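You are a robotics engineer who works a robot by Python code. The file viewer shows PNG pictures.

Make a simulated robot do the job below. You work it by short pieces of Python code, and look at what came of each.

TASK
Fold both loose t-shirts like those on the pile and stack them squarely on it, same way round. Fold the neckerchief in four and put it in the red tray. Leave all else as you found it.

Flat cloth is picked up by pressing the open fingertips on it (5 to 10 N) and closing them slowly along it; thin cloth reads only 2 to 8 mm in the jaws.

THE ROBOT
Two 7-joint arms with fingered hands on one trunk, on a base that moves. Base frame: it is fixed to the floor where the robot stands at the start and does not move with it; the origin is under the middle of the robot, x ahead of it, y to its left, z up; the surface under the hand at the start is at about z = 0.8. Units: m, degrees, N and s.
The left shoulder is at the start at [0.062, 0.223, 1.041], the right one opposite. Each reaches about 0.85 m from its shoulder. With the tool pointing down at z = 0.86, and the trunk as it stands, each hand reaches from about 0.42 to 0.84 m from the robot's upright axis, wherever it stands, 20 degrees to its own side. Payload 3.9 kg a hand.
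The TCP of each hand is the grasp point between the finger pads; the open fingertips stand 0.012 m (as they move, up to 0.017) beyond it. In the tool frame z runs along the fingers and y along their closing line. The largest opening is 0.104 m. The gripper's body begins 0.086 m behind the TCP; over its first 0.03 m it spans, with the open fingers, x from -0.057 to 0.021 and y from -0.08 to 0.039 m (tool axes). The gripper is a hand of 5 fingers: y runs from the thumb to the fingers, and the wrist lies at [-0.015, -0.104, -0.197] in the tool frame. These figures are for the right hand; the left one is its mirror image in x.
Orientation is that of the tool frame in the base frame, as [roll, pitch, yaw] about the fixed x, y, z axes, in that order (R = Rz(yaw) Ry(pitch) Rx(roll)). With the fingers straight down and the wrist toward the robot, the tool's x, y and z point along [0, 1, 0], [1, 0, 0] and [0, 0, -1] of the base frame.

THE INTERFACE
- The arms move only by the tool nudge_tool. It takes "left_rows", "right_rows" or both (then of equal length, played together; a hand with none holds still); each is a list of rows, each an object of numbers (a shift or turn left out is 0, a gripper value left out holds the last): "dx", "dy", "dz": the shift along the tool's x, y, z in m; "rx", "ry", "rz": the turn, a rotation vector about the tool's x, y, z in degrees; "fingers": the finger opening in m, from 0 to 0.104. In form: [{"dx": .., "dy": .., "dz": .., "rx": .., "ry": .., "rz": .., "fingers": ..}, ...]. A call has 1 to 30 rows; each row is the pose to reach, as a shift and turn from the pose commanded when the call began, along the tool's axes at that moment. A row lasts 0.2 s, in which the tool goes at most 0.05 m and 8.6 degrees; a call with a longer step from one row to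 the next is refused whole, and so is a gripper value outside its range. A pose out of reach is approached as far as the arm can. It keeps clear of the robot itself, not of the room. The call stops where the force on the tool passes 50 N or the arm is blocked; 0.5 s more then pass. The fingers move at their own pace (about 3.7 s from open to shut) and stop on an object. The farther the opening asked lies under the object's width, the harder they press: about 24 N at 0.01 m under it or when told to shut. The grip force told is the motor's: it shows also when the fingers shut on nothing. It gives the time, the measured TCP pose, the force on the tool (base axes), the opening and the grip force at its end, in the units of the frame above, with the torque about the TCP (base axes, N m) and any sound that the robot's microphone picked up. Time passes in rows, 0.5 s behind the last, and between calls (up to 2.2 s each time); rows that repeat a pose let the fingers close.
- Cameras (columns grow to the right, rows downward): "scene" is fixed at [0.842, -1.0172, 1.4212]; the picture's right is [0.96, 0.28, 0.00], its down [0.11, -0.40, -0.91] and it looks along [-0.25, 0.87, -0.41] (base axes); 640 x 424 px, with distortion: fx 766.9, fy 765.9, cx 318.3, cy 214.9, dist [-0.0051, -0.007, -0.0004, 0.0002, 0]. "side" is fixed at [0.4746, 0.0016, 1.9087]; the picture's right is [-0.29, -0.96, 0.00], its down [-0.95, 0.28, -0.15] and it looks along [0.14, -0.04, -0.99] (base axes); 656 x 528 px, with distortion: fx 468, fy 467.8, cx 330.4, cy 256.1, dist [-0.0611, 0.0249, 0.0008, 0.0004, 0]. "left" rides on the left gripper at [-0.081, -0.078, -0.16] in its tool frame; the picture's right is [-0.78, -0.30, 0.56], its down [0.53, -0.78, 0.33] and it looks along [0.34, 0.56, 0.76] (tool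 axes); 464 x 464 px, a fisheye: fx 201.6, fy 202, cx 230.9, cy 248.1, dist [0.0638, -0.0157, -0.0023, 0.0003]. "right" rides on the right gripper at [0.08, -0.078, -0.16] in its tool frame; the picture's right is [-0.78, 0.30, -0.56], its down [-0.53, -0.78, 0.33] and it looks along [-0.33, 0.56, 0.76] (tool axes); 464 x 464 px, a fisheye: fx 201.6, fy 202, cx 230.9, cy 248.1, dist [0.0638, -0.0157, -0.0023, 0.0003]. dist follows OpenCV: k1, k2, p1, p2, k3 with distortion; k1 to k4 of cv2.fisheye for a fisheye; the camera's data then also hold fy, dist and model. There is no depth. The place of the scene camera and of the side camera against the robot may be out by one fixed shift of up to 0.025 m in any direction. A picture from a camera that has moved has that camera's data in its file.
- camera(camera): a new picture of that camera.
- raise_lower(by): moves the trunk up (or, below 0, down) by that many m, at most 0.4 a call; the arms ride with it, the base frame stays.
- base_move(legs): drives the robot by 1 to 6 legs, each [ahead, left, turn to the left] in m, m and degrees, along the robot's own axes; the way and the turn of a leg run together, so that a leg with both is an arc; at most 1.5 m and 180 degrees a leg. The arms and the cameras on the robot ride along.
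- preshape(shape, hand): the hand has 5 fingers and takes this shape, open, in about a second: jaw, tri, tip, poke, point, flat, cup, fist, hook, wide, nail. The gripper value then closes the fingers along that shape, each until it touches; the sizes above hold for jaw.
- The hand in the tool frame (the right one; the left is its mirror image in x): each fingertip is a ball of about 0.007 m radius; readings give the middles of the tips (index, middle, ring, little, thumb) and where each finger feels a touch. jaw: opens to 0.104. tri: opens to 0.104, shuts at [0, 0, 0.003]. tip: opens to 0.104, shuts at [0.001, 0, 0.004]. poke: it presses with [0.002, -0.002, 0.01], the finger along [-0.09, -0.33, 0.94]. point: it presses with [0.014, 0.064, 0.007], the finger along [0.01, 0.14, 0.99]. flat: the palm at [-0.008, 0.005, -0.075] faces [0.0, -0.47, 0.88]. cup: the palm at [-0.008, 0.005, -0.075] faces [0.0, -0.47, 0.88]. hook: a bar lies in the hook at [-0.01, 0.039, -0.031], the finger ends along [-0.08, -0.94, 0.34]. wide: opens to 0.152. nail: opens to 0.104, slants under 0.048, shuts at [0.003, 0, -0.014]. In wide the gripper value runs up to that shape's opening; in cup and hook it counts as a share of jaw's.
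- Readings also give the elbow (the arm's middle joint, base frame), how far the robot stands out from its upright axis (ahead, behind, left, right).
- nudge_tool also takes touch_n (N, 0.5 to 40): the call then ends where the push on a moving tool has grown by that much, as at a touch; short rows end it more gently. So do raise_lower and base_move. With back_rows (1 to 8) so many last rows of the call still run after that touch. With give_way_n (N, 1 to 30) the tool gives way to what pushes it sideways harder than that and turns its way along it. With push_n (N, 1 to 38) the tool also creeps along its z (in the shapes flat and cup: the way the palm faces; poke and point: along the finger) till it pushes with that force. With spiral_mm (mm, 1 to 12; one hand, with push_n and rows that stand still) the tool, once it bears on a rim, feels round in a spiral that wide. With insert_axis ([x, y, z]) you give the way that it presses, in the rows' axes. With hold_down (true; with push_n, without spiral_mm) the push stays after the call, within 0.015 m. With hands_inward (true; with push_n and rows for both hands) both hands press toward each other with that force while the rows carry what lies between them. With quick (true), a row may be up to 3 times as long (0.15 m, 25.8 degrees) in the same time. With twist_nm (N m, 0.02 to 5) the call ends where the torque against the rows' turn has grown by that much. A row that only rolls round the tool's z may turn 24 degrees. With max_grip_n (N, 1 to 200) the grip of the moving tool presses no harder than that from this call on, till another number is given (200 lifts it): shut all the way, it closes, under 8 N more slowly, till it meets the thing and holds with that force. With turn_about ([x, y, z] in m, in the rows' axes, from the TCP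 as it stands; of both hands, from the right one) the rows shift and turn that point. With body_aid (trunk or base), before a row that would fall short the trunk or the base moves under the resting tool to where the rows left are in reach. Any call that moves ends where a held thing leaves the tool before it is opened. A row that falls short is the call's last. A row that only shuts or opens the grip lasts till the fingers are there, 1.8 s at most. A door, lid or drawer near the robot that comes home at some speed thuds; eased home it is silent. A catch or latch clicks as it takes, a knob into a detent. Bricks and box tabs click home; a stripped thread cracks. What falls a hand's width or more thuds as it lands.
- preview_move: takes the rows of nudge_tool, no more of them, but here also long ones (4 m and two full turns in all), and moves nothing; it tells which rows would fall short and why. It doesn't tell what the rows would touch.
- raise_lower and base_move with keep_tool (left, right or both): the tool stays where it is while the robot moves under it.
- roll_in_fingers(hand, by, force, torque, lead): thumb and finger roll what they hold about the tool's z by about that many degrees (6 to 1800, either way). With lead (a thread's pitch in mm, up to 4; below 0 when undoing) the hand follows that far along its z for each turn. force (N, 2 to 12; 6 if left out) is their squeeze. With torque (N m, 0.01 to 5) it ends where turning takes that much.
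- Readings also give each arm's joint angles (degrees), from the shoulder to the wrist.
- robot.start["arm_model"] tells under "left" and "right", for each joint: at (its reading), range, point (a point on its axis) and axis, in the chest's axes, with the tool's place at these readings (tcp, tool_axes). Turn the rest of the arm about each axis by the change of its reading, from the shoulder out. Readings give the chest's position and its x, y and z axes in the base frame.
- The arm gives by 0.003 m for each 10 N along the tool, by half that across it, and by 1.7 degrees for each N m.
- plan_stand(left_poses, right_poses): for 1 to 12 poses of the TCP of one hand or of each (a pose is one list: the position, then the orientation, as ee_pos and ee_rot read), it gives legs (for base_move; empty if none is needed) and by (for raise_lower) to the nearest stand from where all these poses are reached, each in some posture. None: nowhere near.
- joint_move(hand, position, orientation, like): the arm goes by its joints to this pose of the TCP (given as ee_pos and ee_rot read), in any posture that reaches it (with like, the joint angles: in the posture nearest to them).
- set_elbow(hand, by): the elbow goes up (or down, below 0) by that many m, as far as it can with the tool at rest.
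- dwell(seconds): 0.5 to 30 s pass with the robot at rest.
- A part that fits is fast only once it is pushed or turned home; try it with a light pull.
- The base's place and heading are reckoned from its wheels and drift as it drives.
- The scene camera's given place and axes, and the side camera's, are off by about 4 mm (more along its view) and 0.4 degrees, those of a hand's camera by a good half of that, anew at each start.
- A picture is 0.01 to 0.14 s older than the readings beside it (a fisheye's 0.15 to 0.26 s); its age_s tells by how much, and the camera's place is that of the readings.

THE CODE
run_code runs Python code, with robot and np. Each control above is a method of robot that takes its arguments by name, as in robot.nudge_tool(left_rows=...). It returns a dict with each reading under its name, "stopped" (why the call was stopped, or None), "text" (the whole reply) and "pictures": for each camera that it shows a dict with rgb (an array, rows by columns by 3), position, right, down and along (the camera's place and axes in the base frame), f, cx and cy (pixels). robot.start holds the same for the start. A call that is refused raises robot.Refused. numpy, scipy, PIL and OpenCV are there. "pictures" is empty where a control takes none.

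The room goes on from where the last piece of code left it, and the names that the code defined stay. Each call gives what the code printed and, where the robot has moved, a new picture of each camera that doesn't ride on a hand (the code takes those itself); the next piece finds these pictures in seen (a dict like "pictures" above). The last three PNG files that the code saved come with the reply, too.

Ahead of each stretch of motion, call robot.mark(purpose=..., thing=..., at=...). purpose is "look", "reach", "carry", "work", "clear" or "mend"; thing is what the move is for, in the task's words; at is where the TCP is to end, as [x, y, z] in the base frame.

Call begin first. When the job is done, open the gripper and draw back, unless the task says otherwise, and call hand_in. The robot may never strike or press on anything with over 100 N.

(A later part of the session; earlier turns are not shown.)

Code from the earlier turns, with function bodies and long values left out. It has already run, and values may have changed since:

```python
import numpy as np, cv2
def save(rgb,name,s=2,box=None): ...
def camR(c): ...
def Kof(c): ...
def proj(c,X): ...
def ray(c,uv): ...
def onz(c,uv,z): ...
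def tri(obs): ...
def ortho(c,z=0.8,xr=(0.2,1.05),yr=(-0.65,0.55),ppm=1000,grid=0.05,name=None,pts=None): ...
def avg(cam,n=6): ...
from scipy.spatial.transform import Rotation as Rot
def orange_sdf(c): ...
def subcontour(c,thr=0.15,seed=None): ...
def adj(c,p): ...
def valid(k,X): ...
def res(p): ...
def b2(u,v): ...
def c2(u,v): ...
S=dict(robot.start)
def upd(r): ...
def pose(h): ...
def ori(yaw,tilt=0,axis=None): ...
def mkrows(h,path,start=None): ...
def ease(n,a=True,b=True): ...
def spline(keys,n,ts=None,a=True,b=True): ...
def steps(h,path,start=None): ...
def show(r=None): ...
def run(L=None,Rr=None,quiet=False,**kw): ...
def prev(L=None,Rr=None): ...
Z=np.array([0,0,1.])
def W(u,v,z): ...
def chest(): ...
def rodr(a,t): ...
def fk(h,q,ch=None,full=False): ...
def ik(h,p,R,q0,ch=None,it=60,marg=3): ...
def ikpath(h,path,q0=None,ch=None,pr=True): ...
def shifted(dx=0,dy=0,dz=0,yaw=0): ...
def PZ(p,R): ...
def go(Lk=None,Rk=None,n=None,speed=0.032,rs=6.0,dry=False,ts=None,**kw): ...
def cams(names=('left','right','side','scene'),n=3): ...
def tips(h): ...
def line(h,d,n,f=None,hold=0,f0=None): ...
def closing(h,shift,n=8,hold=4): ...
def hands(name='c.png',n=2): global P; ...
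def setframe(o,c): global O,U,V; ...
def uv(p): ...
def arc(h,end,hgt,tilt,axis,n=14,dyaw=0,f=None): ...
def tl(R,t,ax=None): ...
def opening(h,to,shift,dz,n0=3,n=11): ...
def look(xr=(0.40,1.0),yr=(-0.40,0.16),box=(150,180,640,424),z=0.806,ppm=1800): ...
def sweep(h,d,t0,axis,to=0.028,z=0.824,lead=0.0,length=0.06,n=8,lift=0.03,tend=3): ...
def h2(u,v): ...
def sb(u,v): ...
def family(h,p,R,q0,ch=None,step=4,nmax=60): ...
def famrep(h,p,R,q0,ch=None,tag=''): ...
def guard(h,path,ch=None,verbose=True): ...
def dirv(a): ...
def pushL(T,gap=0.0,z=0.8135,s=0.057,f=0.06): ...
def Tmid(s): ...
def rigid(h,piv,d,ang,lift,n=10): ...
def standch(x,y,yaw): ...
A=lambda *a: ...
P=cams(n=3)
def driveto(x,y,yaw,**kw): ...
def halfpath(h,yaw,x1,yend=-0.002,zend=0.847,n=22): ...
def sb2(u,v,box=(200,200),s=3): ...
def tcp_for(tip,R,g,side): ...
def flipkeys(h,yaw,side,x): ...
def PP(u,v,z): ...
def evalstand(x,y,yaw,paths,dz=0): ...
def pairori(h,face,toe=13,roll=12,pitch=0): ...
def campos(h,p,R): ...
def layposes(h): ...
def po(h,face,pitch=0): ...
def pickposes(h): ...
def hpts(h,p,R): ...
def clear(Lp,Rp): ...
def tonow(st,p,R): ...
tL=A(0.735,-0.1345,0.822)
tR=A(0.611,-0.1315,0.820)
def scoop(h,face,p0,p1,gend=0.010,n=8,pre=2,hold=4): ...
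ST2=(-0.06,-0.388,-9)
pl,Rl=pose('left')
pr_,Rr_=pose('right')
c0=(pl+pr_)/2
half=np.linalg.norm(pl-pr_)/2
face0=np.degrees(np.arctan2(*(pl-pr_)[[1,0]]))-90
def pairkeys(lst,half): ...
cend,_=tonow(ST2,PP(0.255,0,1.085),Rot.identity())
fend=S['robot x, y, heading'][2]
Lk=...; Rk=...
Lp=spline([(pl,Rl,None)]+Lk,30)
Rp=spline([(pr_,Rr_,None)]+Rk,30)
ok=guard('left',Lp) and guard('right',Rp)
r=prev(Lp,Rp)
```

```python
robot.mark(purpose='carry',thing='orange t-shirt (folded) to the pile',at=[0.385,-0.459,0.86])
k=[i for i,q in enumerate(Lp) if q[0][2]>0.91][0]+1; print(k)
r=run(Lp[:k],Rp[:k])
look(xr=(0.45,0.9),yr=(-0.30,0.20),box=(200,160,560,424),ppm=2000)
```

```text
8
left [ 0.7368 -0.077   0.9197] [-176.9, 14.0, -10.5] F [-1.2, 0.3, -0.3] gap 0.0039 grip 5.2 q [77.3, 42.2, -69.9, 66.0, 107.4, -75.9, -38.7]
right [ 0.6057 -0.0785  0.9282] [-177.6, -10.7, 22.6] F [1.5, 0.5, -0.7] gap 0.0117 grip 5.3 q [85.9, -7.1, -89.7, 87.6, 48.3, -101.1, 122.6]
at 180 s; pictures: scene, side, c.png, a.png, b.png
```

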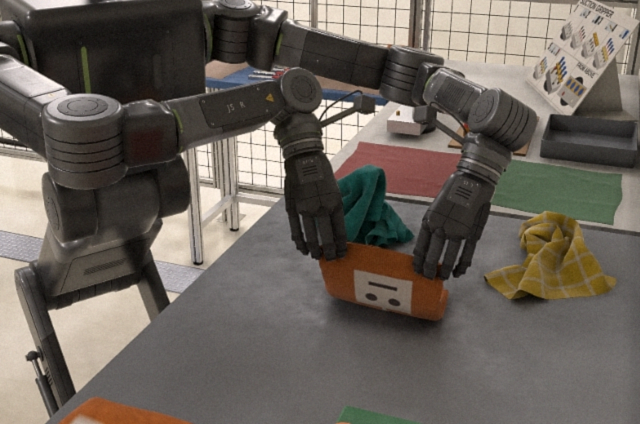

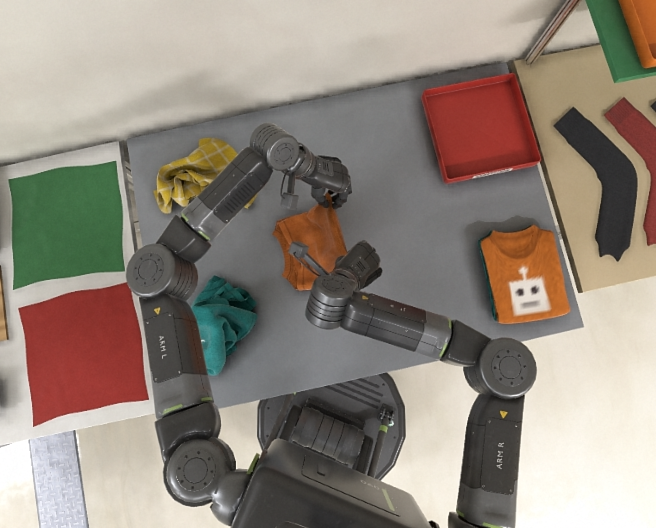

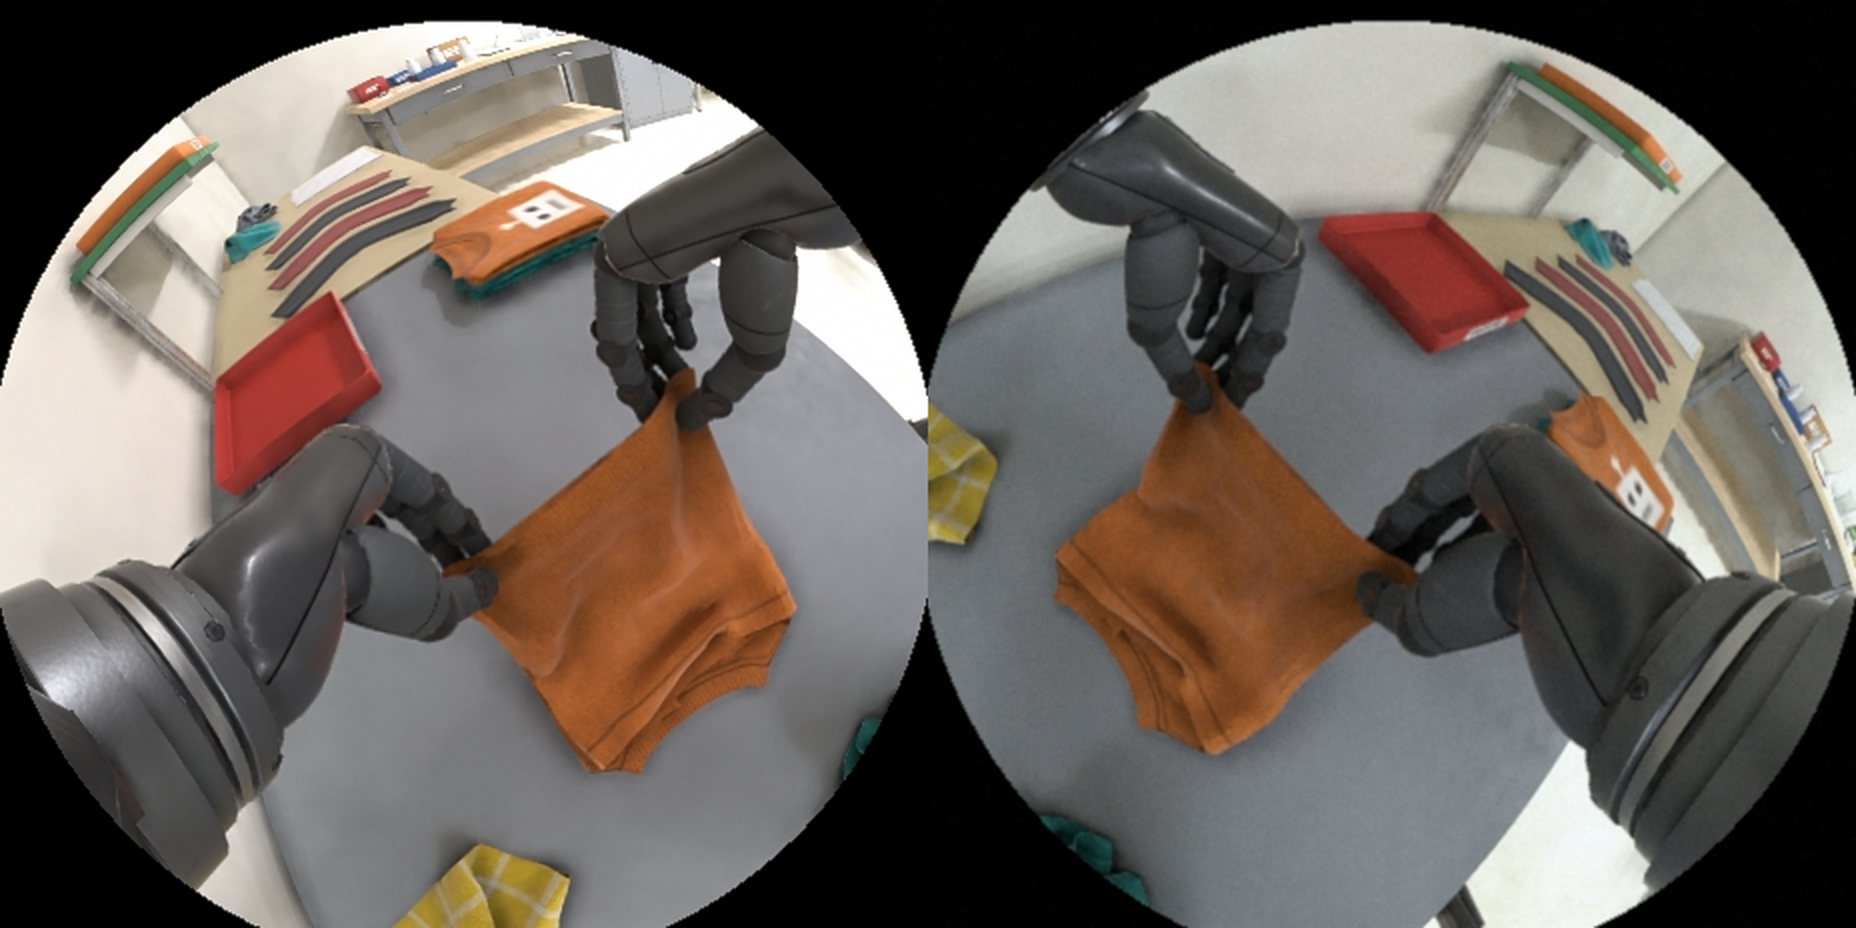

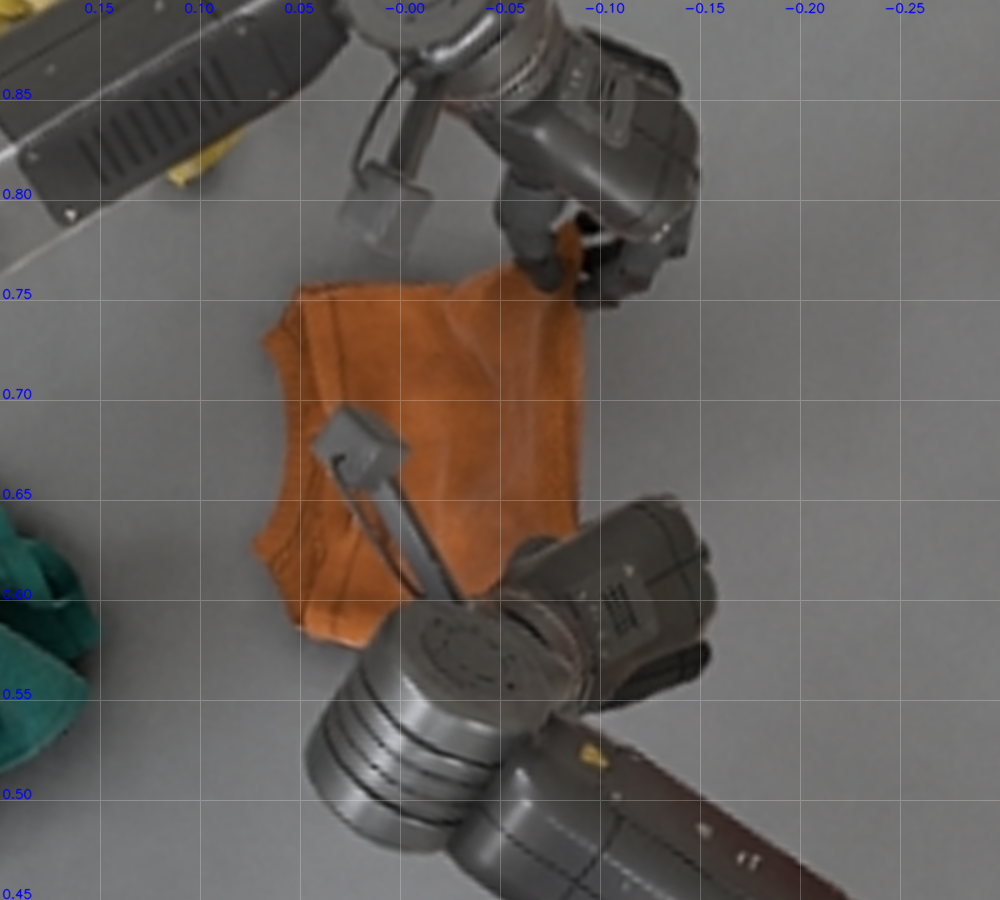

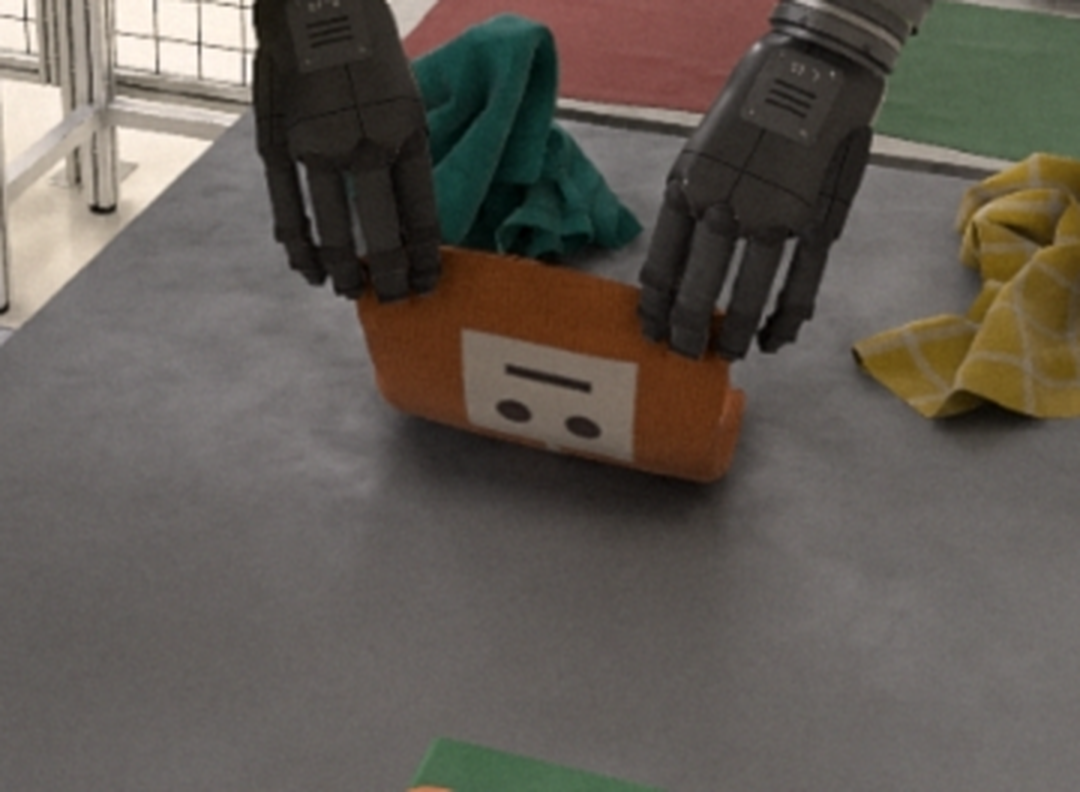

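```python
print(Lp[k-1][0],Rp[k-1][0])
half=0.064
Lk,Rk=pairkeys([(c0+A(0,0.085,0.20),-78,-2),(c0+A(0.005,0.05,0.262),-63,0),(c0+A(0.02,-0.08,0.272),-48,0),(cend,fend,0)],half)
Lp=spline([(*pose('left'),None)]+Lk,26); Rp=spline([(*pose('right'),None)]+Rk,26)
print(steps('left',Lp),steps('right',Rp),clear(Lp,Rp).min())
ok=guard('left',Lp) and guard('right',Rp); r=prev(Lp,Rp)
if ok and 'every row' in r['text']:
    r=run(Lp,Rp,max_grip_n=12)
    hands(); save(P['scene']['rgb'],'b.png',2,(200,100,640,424))
```

```text
[ 0.7363 -0.0787  0.9238] [ 0.6068 -0.0793  0.9316]
[np.float64(0.025404403224336056), np.float64(3.651515306894157)] [np.float64(0.024090295907047626), np.float64(3.8548018646481017)] 0.034
left margins [ 73  40  71  52  54  39 133] elbow z>=1.10 wrist z>=1.12 err 0.000 end q [ 97  17 -76  54  79 -64  27]
right margins [72 12 58 50 94 12 50] elbow z>=1.13 wrist z>=1.13 err 0.000 end q [ 93  15 -63  52  70 -70  17]
every row is in reach
left fingertips at the last pose, as now bent (base frame): [[0.739, -0.299, 1.083], [0.752, -0.29, 1.079], [0.763, -0.275, 1.078], [0.777, -0.265, 1.088], [0.731, -0.283, 1.082]]
right fingertips at the last pose, as now bent (base frame): [[0.67, -0.385, 1.082], [0.666, -0.4, 1.081], [0.656, -0.415, 1.081], [0.651, -0.431, 1.091], [0.65, -0.383, 1.084]]
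left [ 0.7389 -0.2881  1.0851] [176.8, 12.6, 36.5] F [-0.1, -0.1, -0.2] gap 0.0008 grip 5.2 q [97.9, 18.3, -75.5, 55.6, 78.5, -64.4, 27.9]
right [ 0.6577 -0.3877  1.0849] [177.0, -8.2, 70.9] F [0.1, 0.7, -0.1] gap 0.007 grip 12.5 q [98.7, 16.9, -76.2, 53.3, 80.2, -65.1, 19.7]
at 187 s; pictures: scene, side, c.png, b.png
```

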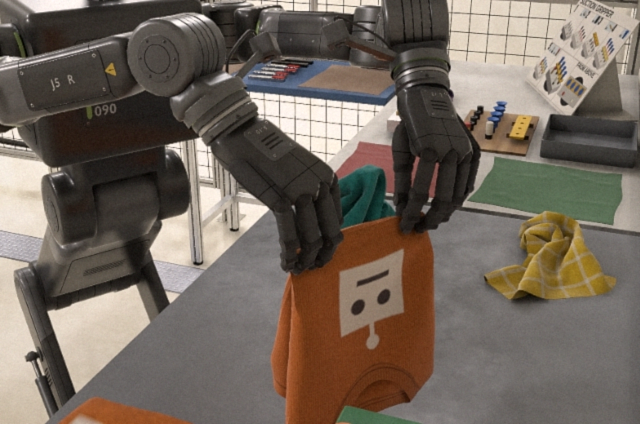

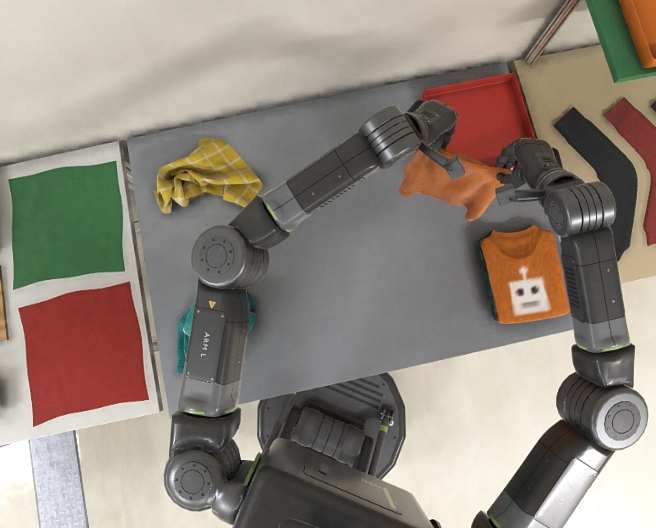

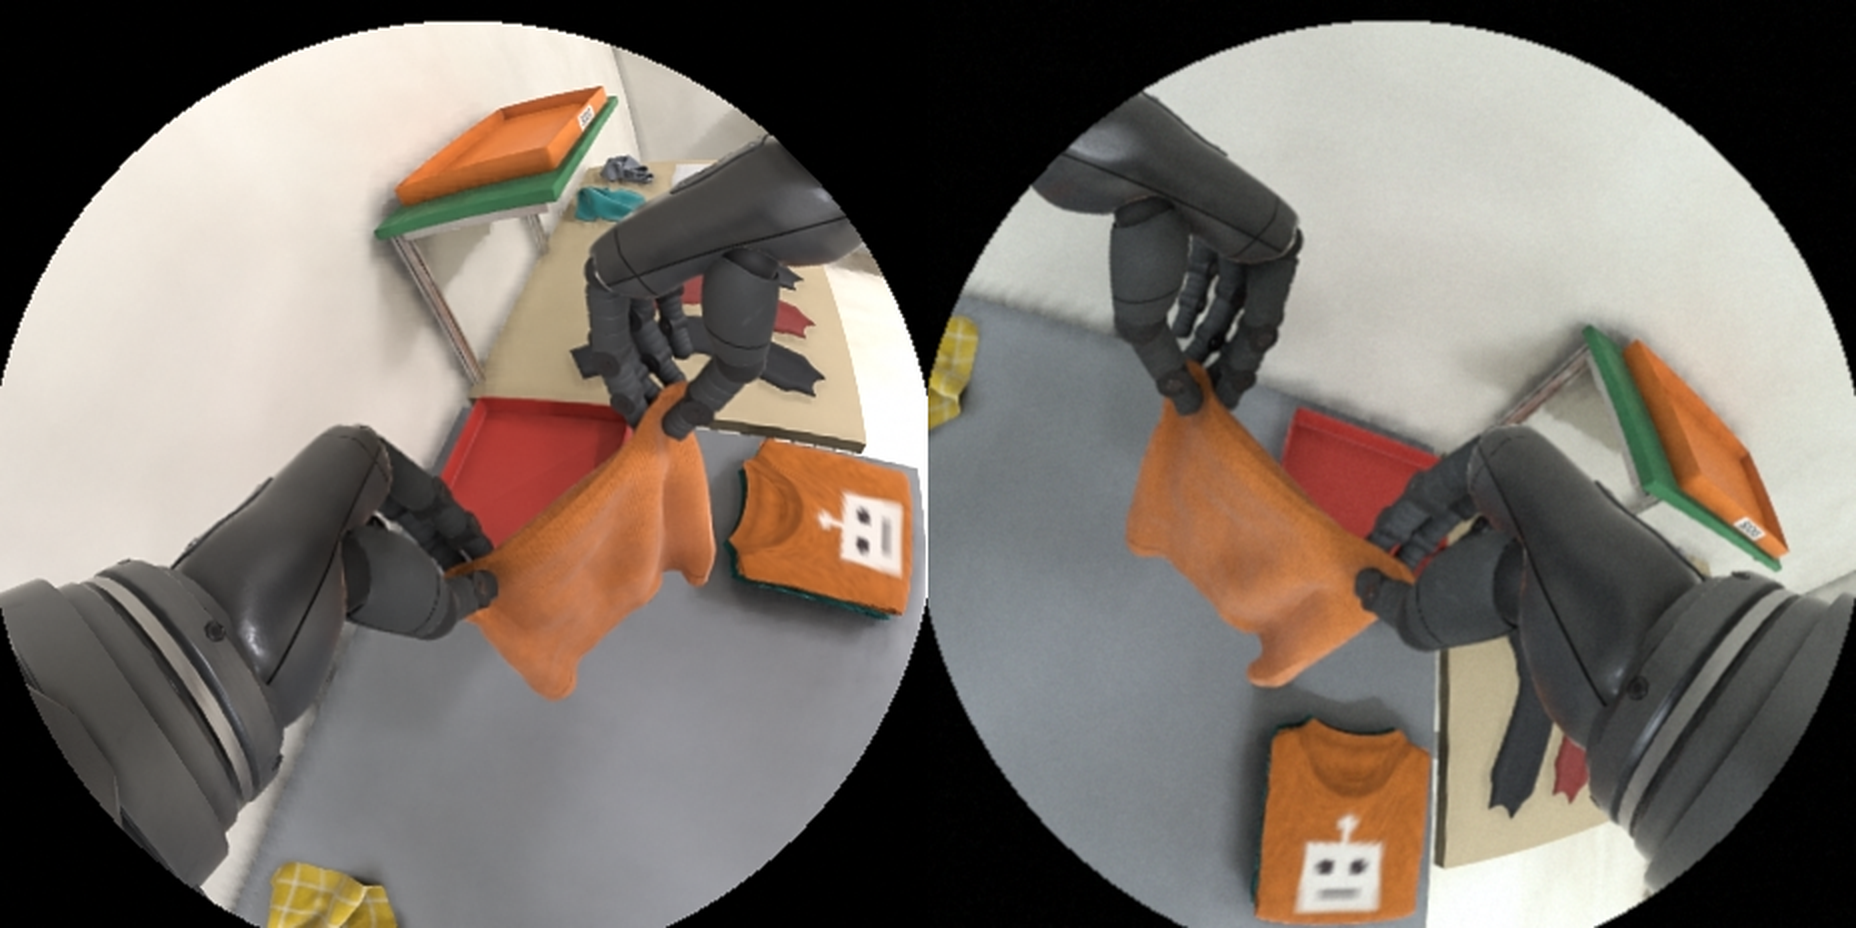

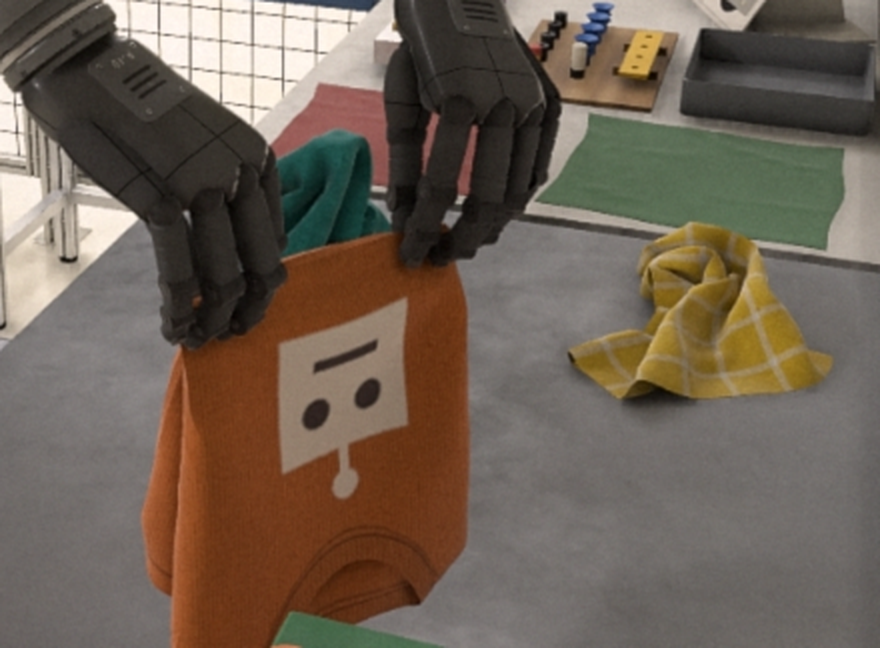

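```python
r=driveto(*ST2)
look(xr=(0.28,0.78),yr=(-0.68,-0.22),box=(0,150,440,424),z=0.835,ppm=2000)
```

```text
left [ 0.6344 -0.4248  1.0849] [176.8, 12.7, 66.4] F [0.0, -0.5, -0.3] gap 0.0008 grip 5.7 q [97.9, 18.3, -75.5, 55.6, 78.5, -64.4, 27.9]
right [ 0.613  -0.5516  1.0852] [177.0, -8.1, 100.7] F [-0.4, 0.8, -0.2] gap 0.007 grip 11.8 q [98.7, 17.0, -76.2, 53.5, 80.1, -65.1, 19.9]
base [-0.0568, -0.3802, -9.1] elbows [0.332, -0.131, 1.19] [0.236, -0.731, 1.194]
at 191 s; pictures: scene, side, c.png, a.png, b.png
```

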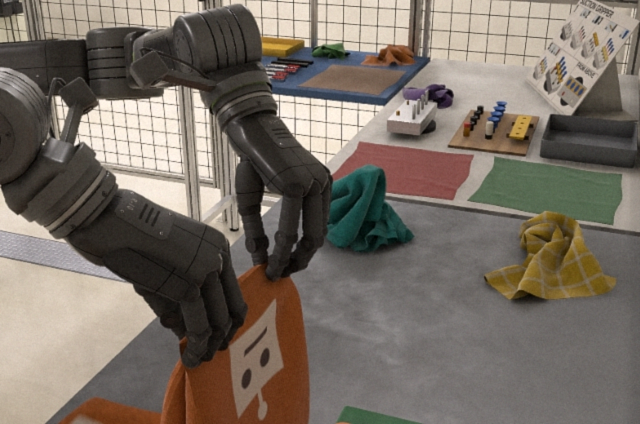

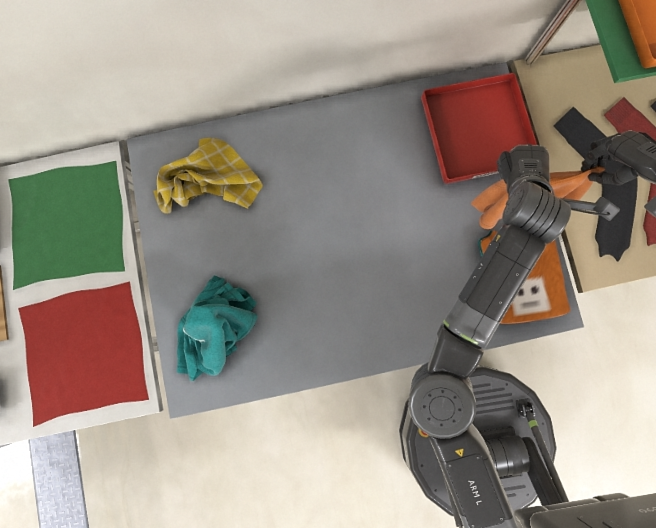

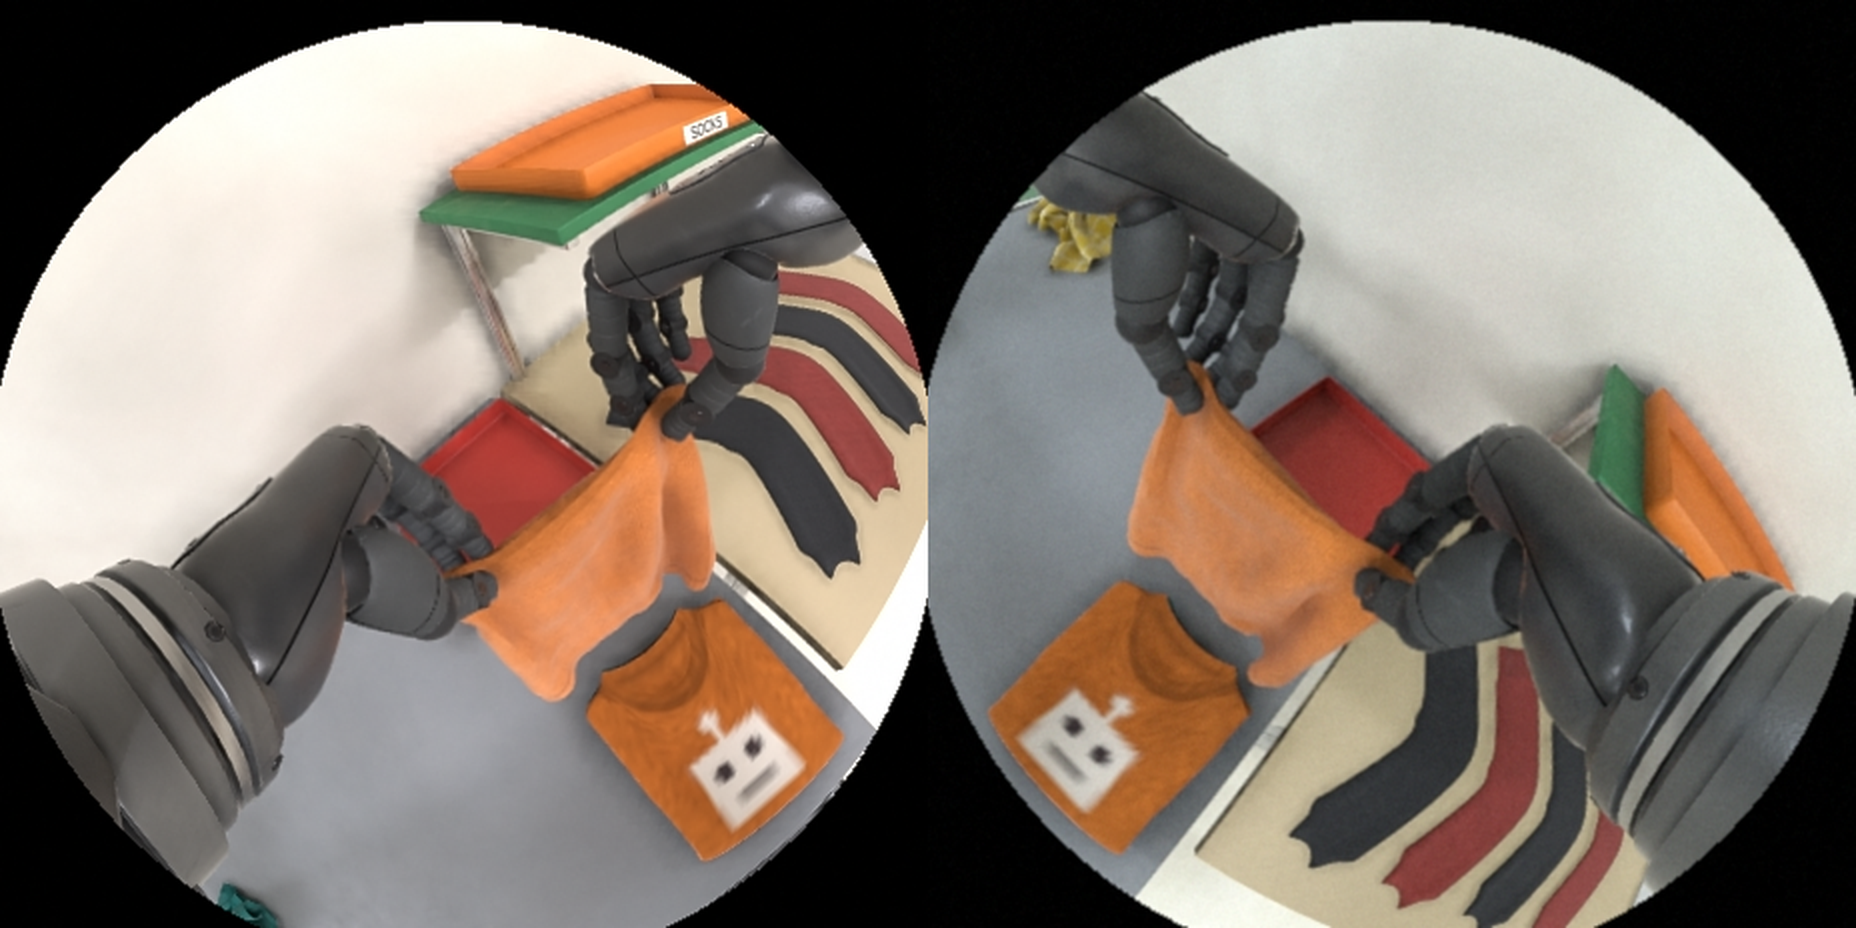

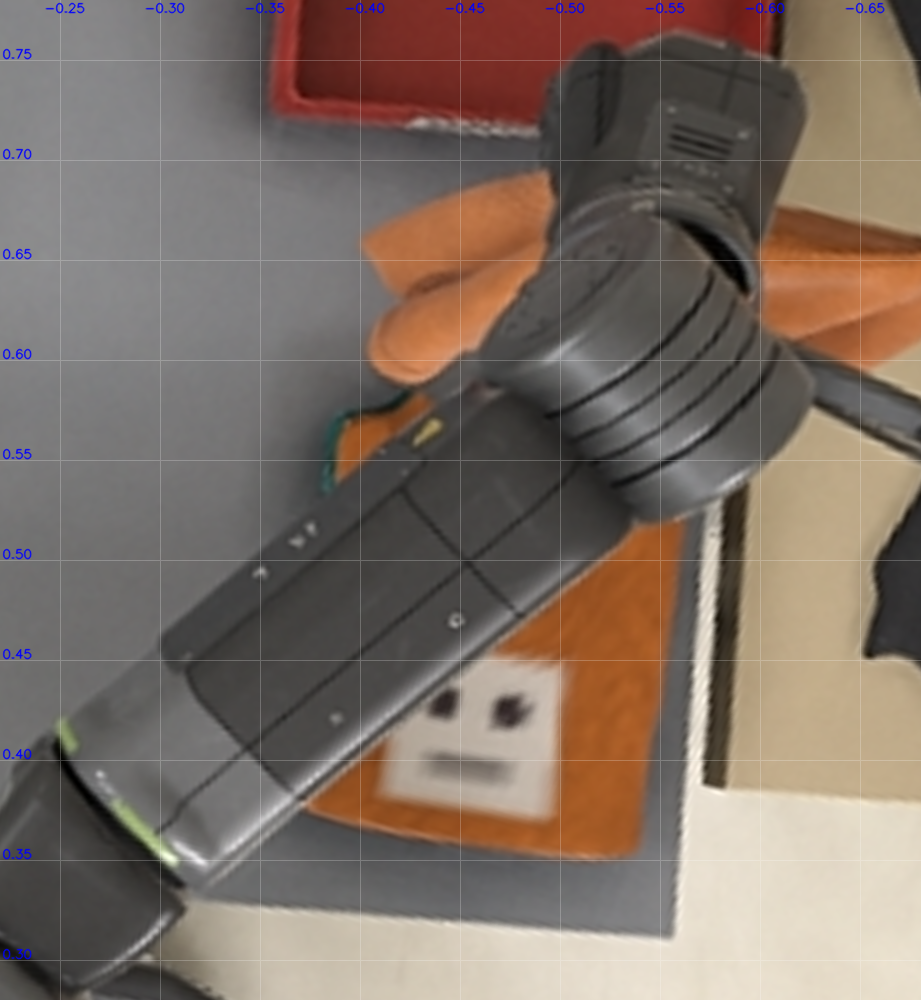

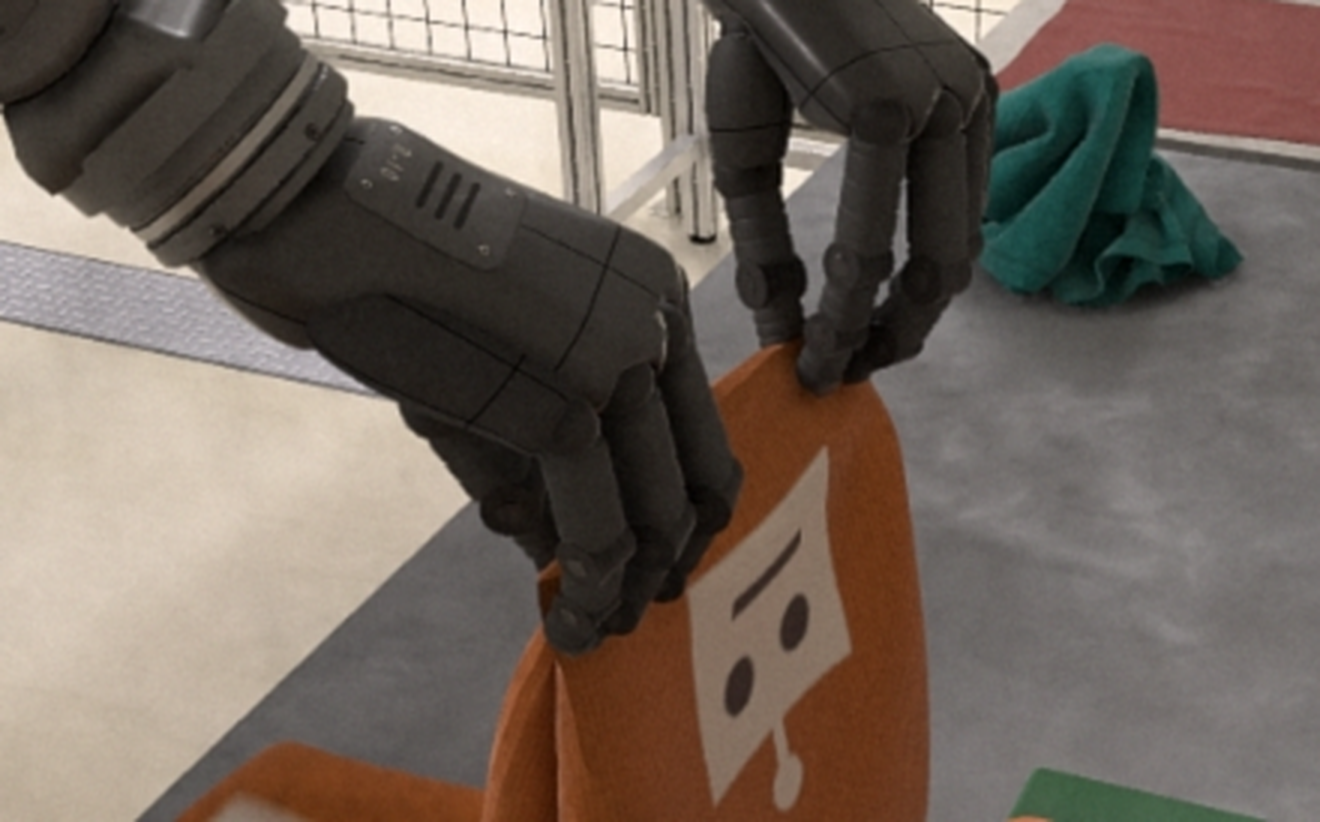

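```python
pts={'nearL':((704,861),(989,712)),'nearR':((843,737),(1118,855)),'shL':((586,714),(1125,580)),'shR':((722,600),(1251,713)),'colL':((602,675),(1164,595)),'colR':((676,610),(1237,668)),'printNL':((731,830),(1017,742)),'printNR':((805,765),(1090,812))}
for k_,(a,b_) in pts.items():
    X,e=tri([(P['left'],h2(*a)),(P['right'],h2(*b_))])
    print(k_,np.round(X,3),e,np.round(onz(P['left'],[h2(*a)],0.83)[0],3),np.round(onz(P['right'],[h2(*b_)],0.83)[0],3))
for k_,(a,b_) in {'hemL':((560,698),(1140,553)),'hemR':((700,588),(1262,686))}.items():
    print(k_,tri([(P['left'],h2(*a)),(P['right'],h2(*b_))]))
print('cornerL',tri([(P['left'],h2(446,572)),(P['right'],h2(1194,363))]))
print('cornerR',tri([(P['left'],h2(682,381)),(P['right'],h2(1416,576))]))
save(P['side']['rgb'],'a.png',6,(450,130,656,340))
```

```text
nearL [ 0.381 -0.374  0.833] [array([0.5, 0.7]), array([ 0.7, -0.5])] [ 0.381 -0.374  0.83 ] [ 0.378 -0.373  0.83 ]
nearR [ 0.352 -0.542  0.831] [array([1. , 0.9]), array([ 0.9, -1. ])] [ 0.354 -0.543  0.83 ] [ 0.348 -0.542  0.83 ]
shL [ 0.57  -0.397  0.834] [array([0.1, 0.2]), array([ 0.2, -0.1])] [ 0.57  -0.397  0.83 ] [ 0.57  -0.396  0.83 ]
shR [ 0.542 -0.575  0.819] [array([0.2, 0.2]), array([ 0.2, -0.2])] [ 0.542 -0.571  0.83 ] [ 0.541 -0.573  0.83 ]
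colL [ 0.586 -0.436  0.824] [array([0.3, 0.4]), array([ 0.4, -0.3])] [ 0.586 -0.436  0.83 ] [ 0.584 -0.436  0.83 ]
colR [ 0.574 -0.539  0.806] [array([0.4, 0.4]), array([ 0.4, -0.4])] [ 0.574 -0.534  0.83 ] [ 0.57  -0.538  0.83 ]
printNL [ 0.379 -0.411  0.826] [array([1.3, 1.5]), array([ 1.4, -1.4])] [ 0.385 -0.411  0.83 ] [ 0.376 -0.411  0.83 ]
printNR [ 0.368 -0.5    0.823] [array([0.2, 0.2]), array([ 0.2, -0.2])] [ 0.371 -0.499  0.83 ] [ 0.369 -0.5    0.83 ]
hemL (array([ 0.5996, -0.3906,  0.8355]), [array([-0., -0.]), array([-0.1,  0. ])])
hemR (array([ 0.569 , -0.5679,  0.8292]), [array([-0.2, -0.3]), array([-0.3,  0.3])])
cornerL (array([ 0.6333, -0.4172,  1.0984]), [array([0.7, 1. ]), array([ 0.9, -0.7])])
cornerR (array([ 0.6122, -0.564 ,  1.0997]), [array([-0.5, -0.7]), array([-0.7,  0.6])])
at 191 s; pictures: a.png
```

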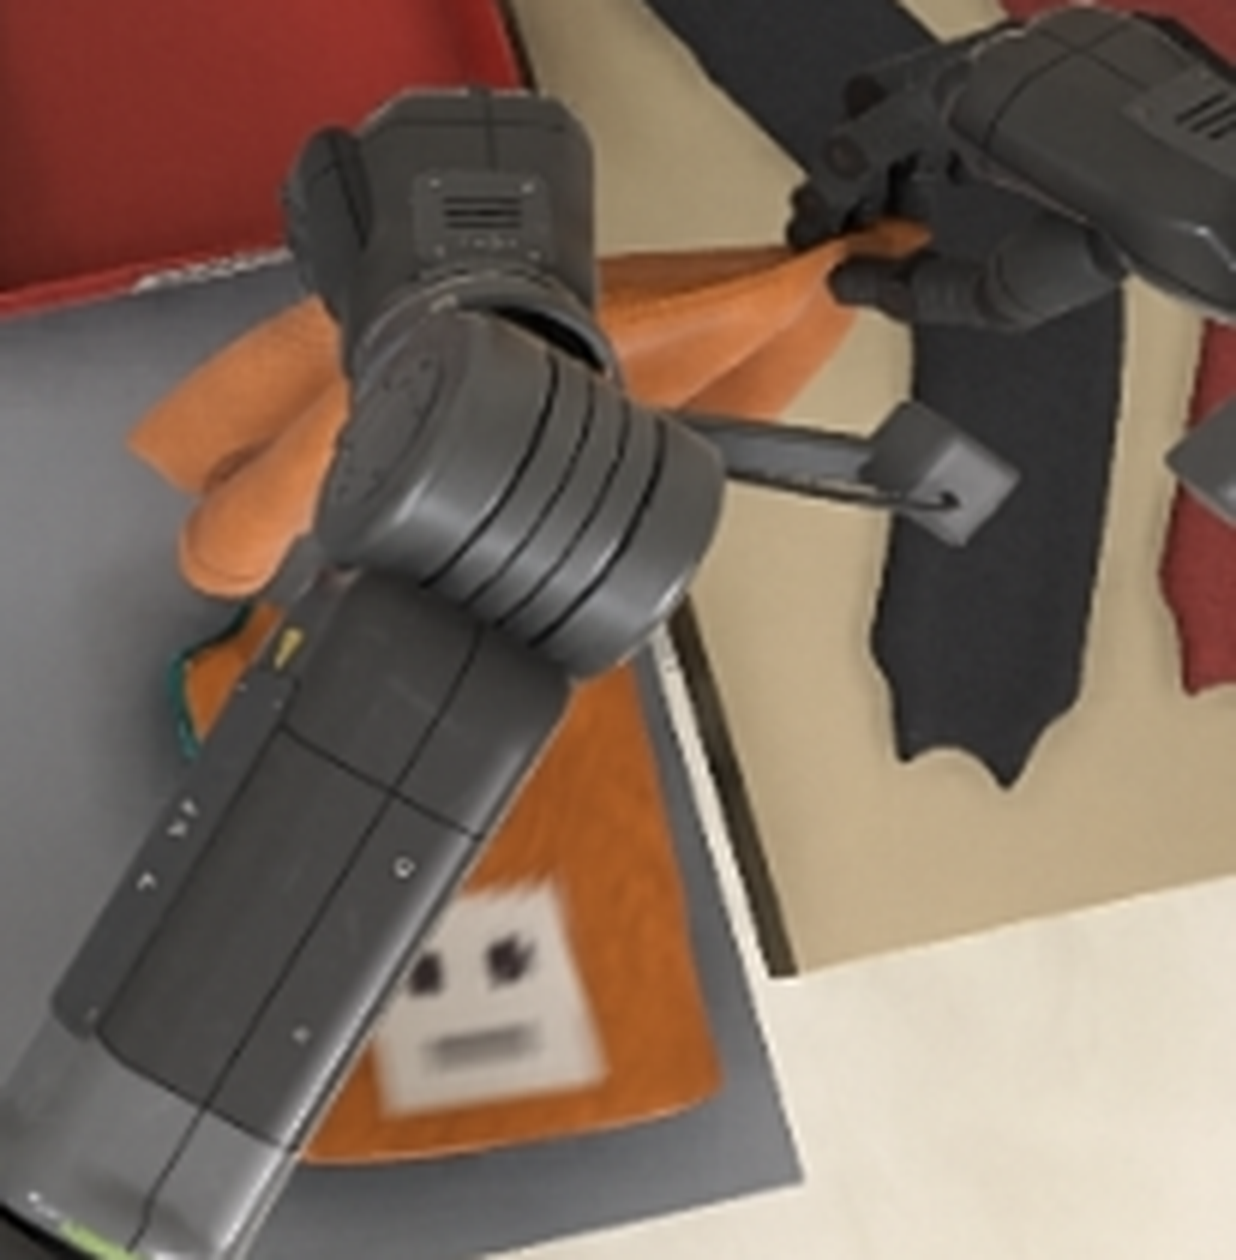

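```python
PU=dirv(-8.5); PV=dirv(81.5); PN=A(0.3665,-0.4575,0)
def puv(p): d=np.asarray(p)-PN; return np.round([d@PU,d@PV,p[2]],3)
def sa(u,v): return ((u+0.5)/6-0.5+450,(v+0.5)/6-0.5+130)
X,e=tri([(P['left'],h2(558,699)),(P['side'],sa(215,594))]); print('hemL',puv(X),e)
X,e=tri([(P['right'],h2(1130,545)),(P['side'],sa(182,545))]); print('hemL2',puv(X),e)
for z in(0.89,0.90): print(z,[puv(q) for q in onz(P['left'],[h2(558,699),h2(578,660),h2(630,612),h2(665,575),h2(702,588)],z)],[puv(q) for q in onz(P['right'],[h2(1130,545),h2(1165,555),h2(1230,622),h2(1262,686)],z)],puv(onz(P['side'],[sa(128,442)],z)[0]))
print(puv(pose('left')[0]),puv(pose('right')[0]))
```

```text
hemL [0.211 0.096 0.887] [array([1. , 1.2]), array([-0.2, -1.2])]
hemL2 [0.221 0.101 0.875] [array([ 3.5, -3.3]), array([0.7, 3.9])]
0.89 [array([0.214, 0.096, 0.89 ]), array([0.231, 0.062, 0.89 ]), array([0.235, 0.   , 0.89 ]), array([ 0.239, -0.046,  0.89 ]), array([ 0.207, -0.062,  0.89 ])] [array([0.21 , 0.095, 0.89 ]), array([0.228, 0.067, 0.89 ]), array([ 0.23 , -0.015,  0.89 ]), array([ 0.209, -0.073,  0.89 ])] [0.269 0.119 0.89 ]
0.9 [array([0.212, 0.095, 0.9  ]), array([0.229, 0.062, 0.9  ]), array([0.233, 0.002, 0.9  ]), array([ 0.237, -0.043,  0.9  ]), array([ 0.206, -0.059,  0.9  ])] [array([0.209, 0.091, 0.9  ]), array([0.226, 0.065, 0.9  ]), array([ 0.228, -0.016,  0.9  ]), array([ 0.207, -0.071,  0.9  ])] [0.267 0.122 0.9  ]
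[0.26  0.072 1.085] [ 0.258 -0.057  1.085]
at 191 s; pictures: none, as the robot has not moved
```

```python
FP=-8.5
Lk,Rk=pairkeys([(PP(0.255,-0.004,1.035),FP,0),(PP(0.235,-0.008,1.018),FP,2),(PP(0.195,-0.008,1.012),FP,5),(PP(0.15,-0.005,0.985),FP,10),(PP(0.10,-0.002,0.942),FP,16)],half)
Lp=spline([(*pose('left'),None)]+Lk,24); Rp=spline([(*pose('right'),None)]+Rk,24)
print(steps('left',Lp),steps('right',Rp),clear(Lp,Rp).min())
ok=guard('left',Lp) and guard('right',Rp); r=prev(Lp,Rp)
if ok and 'every row' in r['text']:
    r=run(Lp,Rp,max_grip_n=12)
    look(xr=(0.28,0.78),yr=(-0.68,-0.22),box=(0,200,360,424),z=0.845,ppm=2000)
```

```text
[np.float64(0.013242063717269575), np.float64(1.1471175583920785)] [np.float64(0.013368623248192482), np.float64(1.147013341045033)] 0.034
left margins [73 41 62 29 85 51 96] elbow z>=1.09 wrist z>=1.09 err 0.000 end q [ 78  40 -85 115  28 -60  76]
right margins [ 72  40  64  29  84  50 108] elbow z>=1.09 wrist z>=1.10 err 0.000 end q [ 78  44 -83 115  33 -56  64]
every row is in reach
left fingertips at the last pose, as now bent (base frame): [[0.48, -0.422, 0.941], [0.488, -0.407, 0.94], [0.488, -0.389, 0.939], [0.492, -0.373, 0.949], [0.467, -0.41, 0.936]]
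right fingertips at the last pose, as now bent (base frame): [[0.466, -0.53, 0.941], [0.468, -0.547, 0.941], [0.466, -0.564, 0.942], [0.468, -0.579, 0.953], [0.449, -0.537, 0.938]]
left [ 0.4739 -0.4123  0.9421] [161.4, 8.2, 64.3] F [0.2, -0.7, -0.4] gap 0.0008 grip 5.0 q [78.2, 40.4, -84.5, 115.6, 28.9, -60.3, 75.6]
right [ 0.4553 -0.5389  0.9413] [162.0, -2.9, 103.2] F [-0.1, 0.5, 0.0] gap 0.007 grip 12.3 q [77.3, 43.9, -82.3, 115.2, 33.4, -56.5, 63.0]
at 197 s; pictures: scene, side, c.png, a.png, b.png
```

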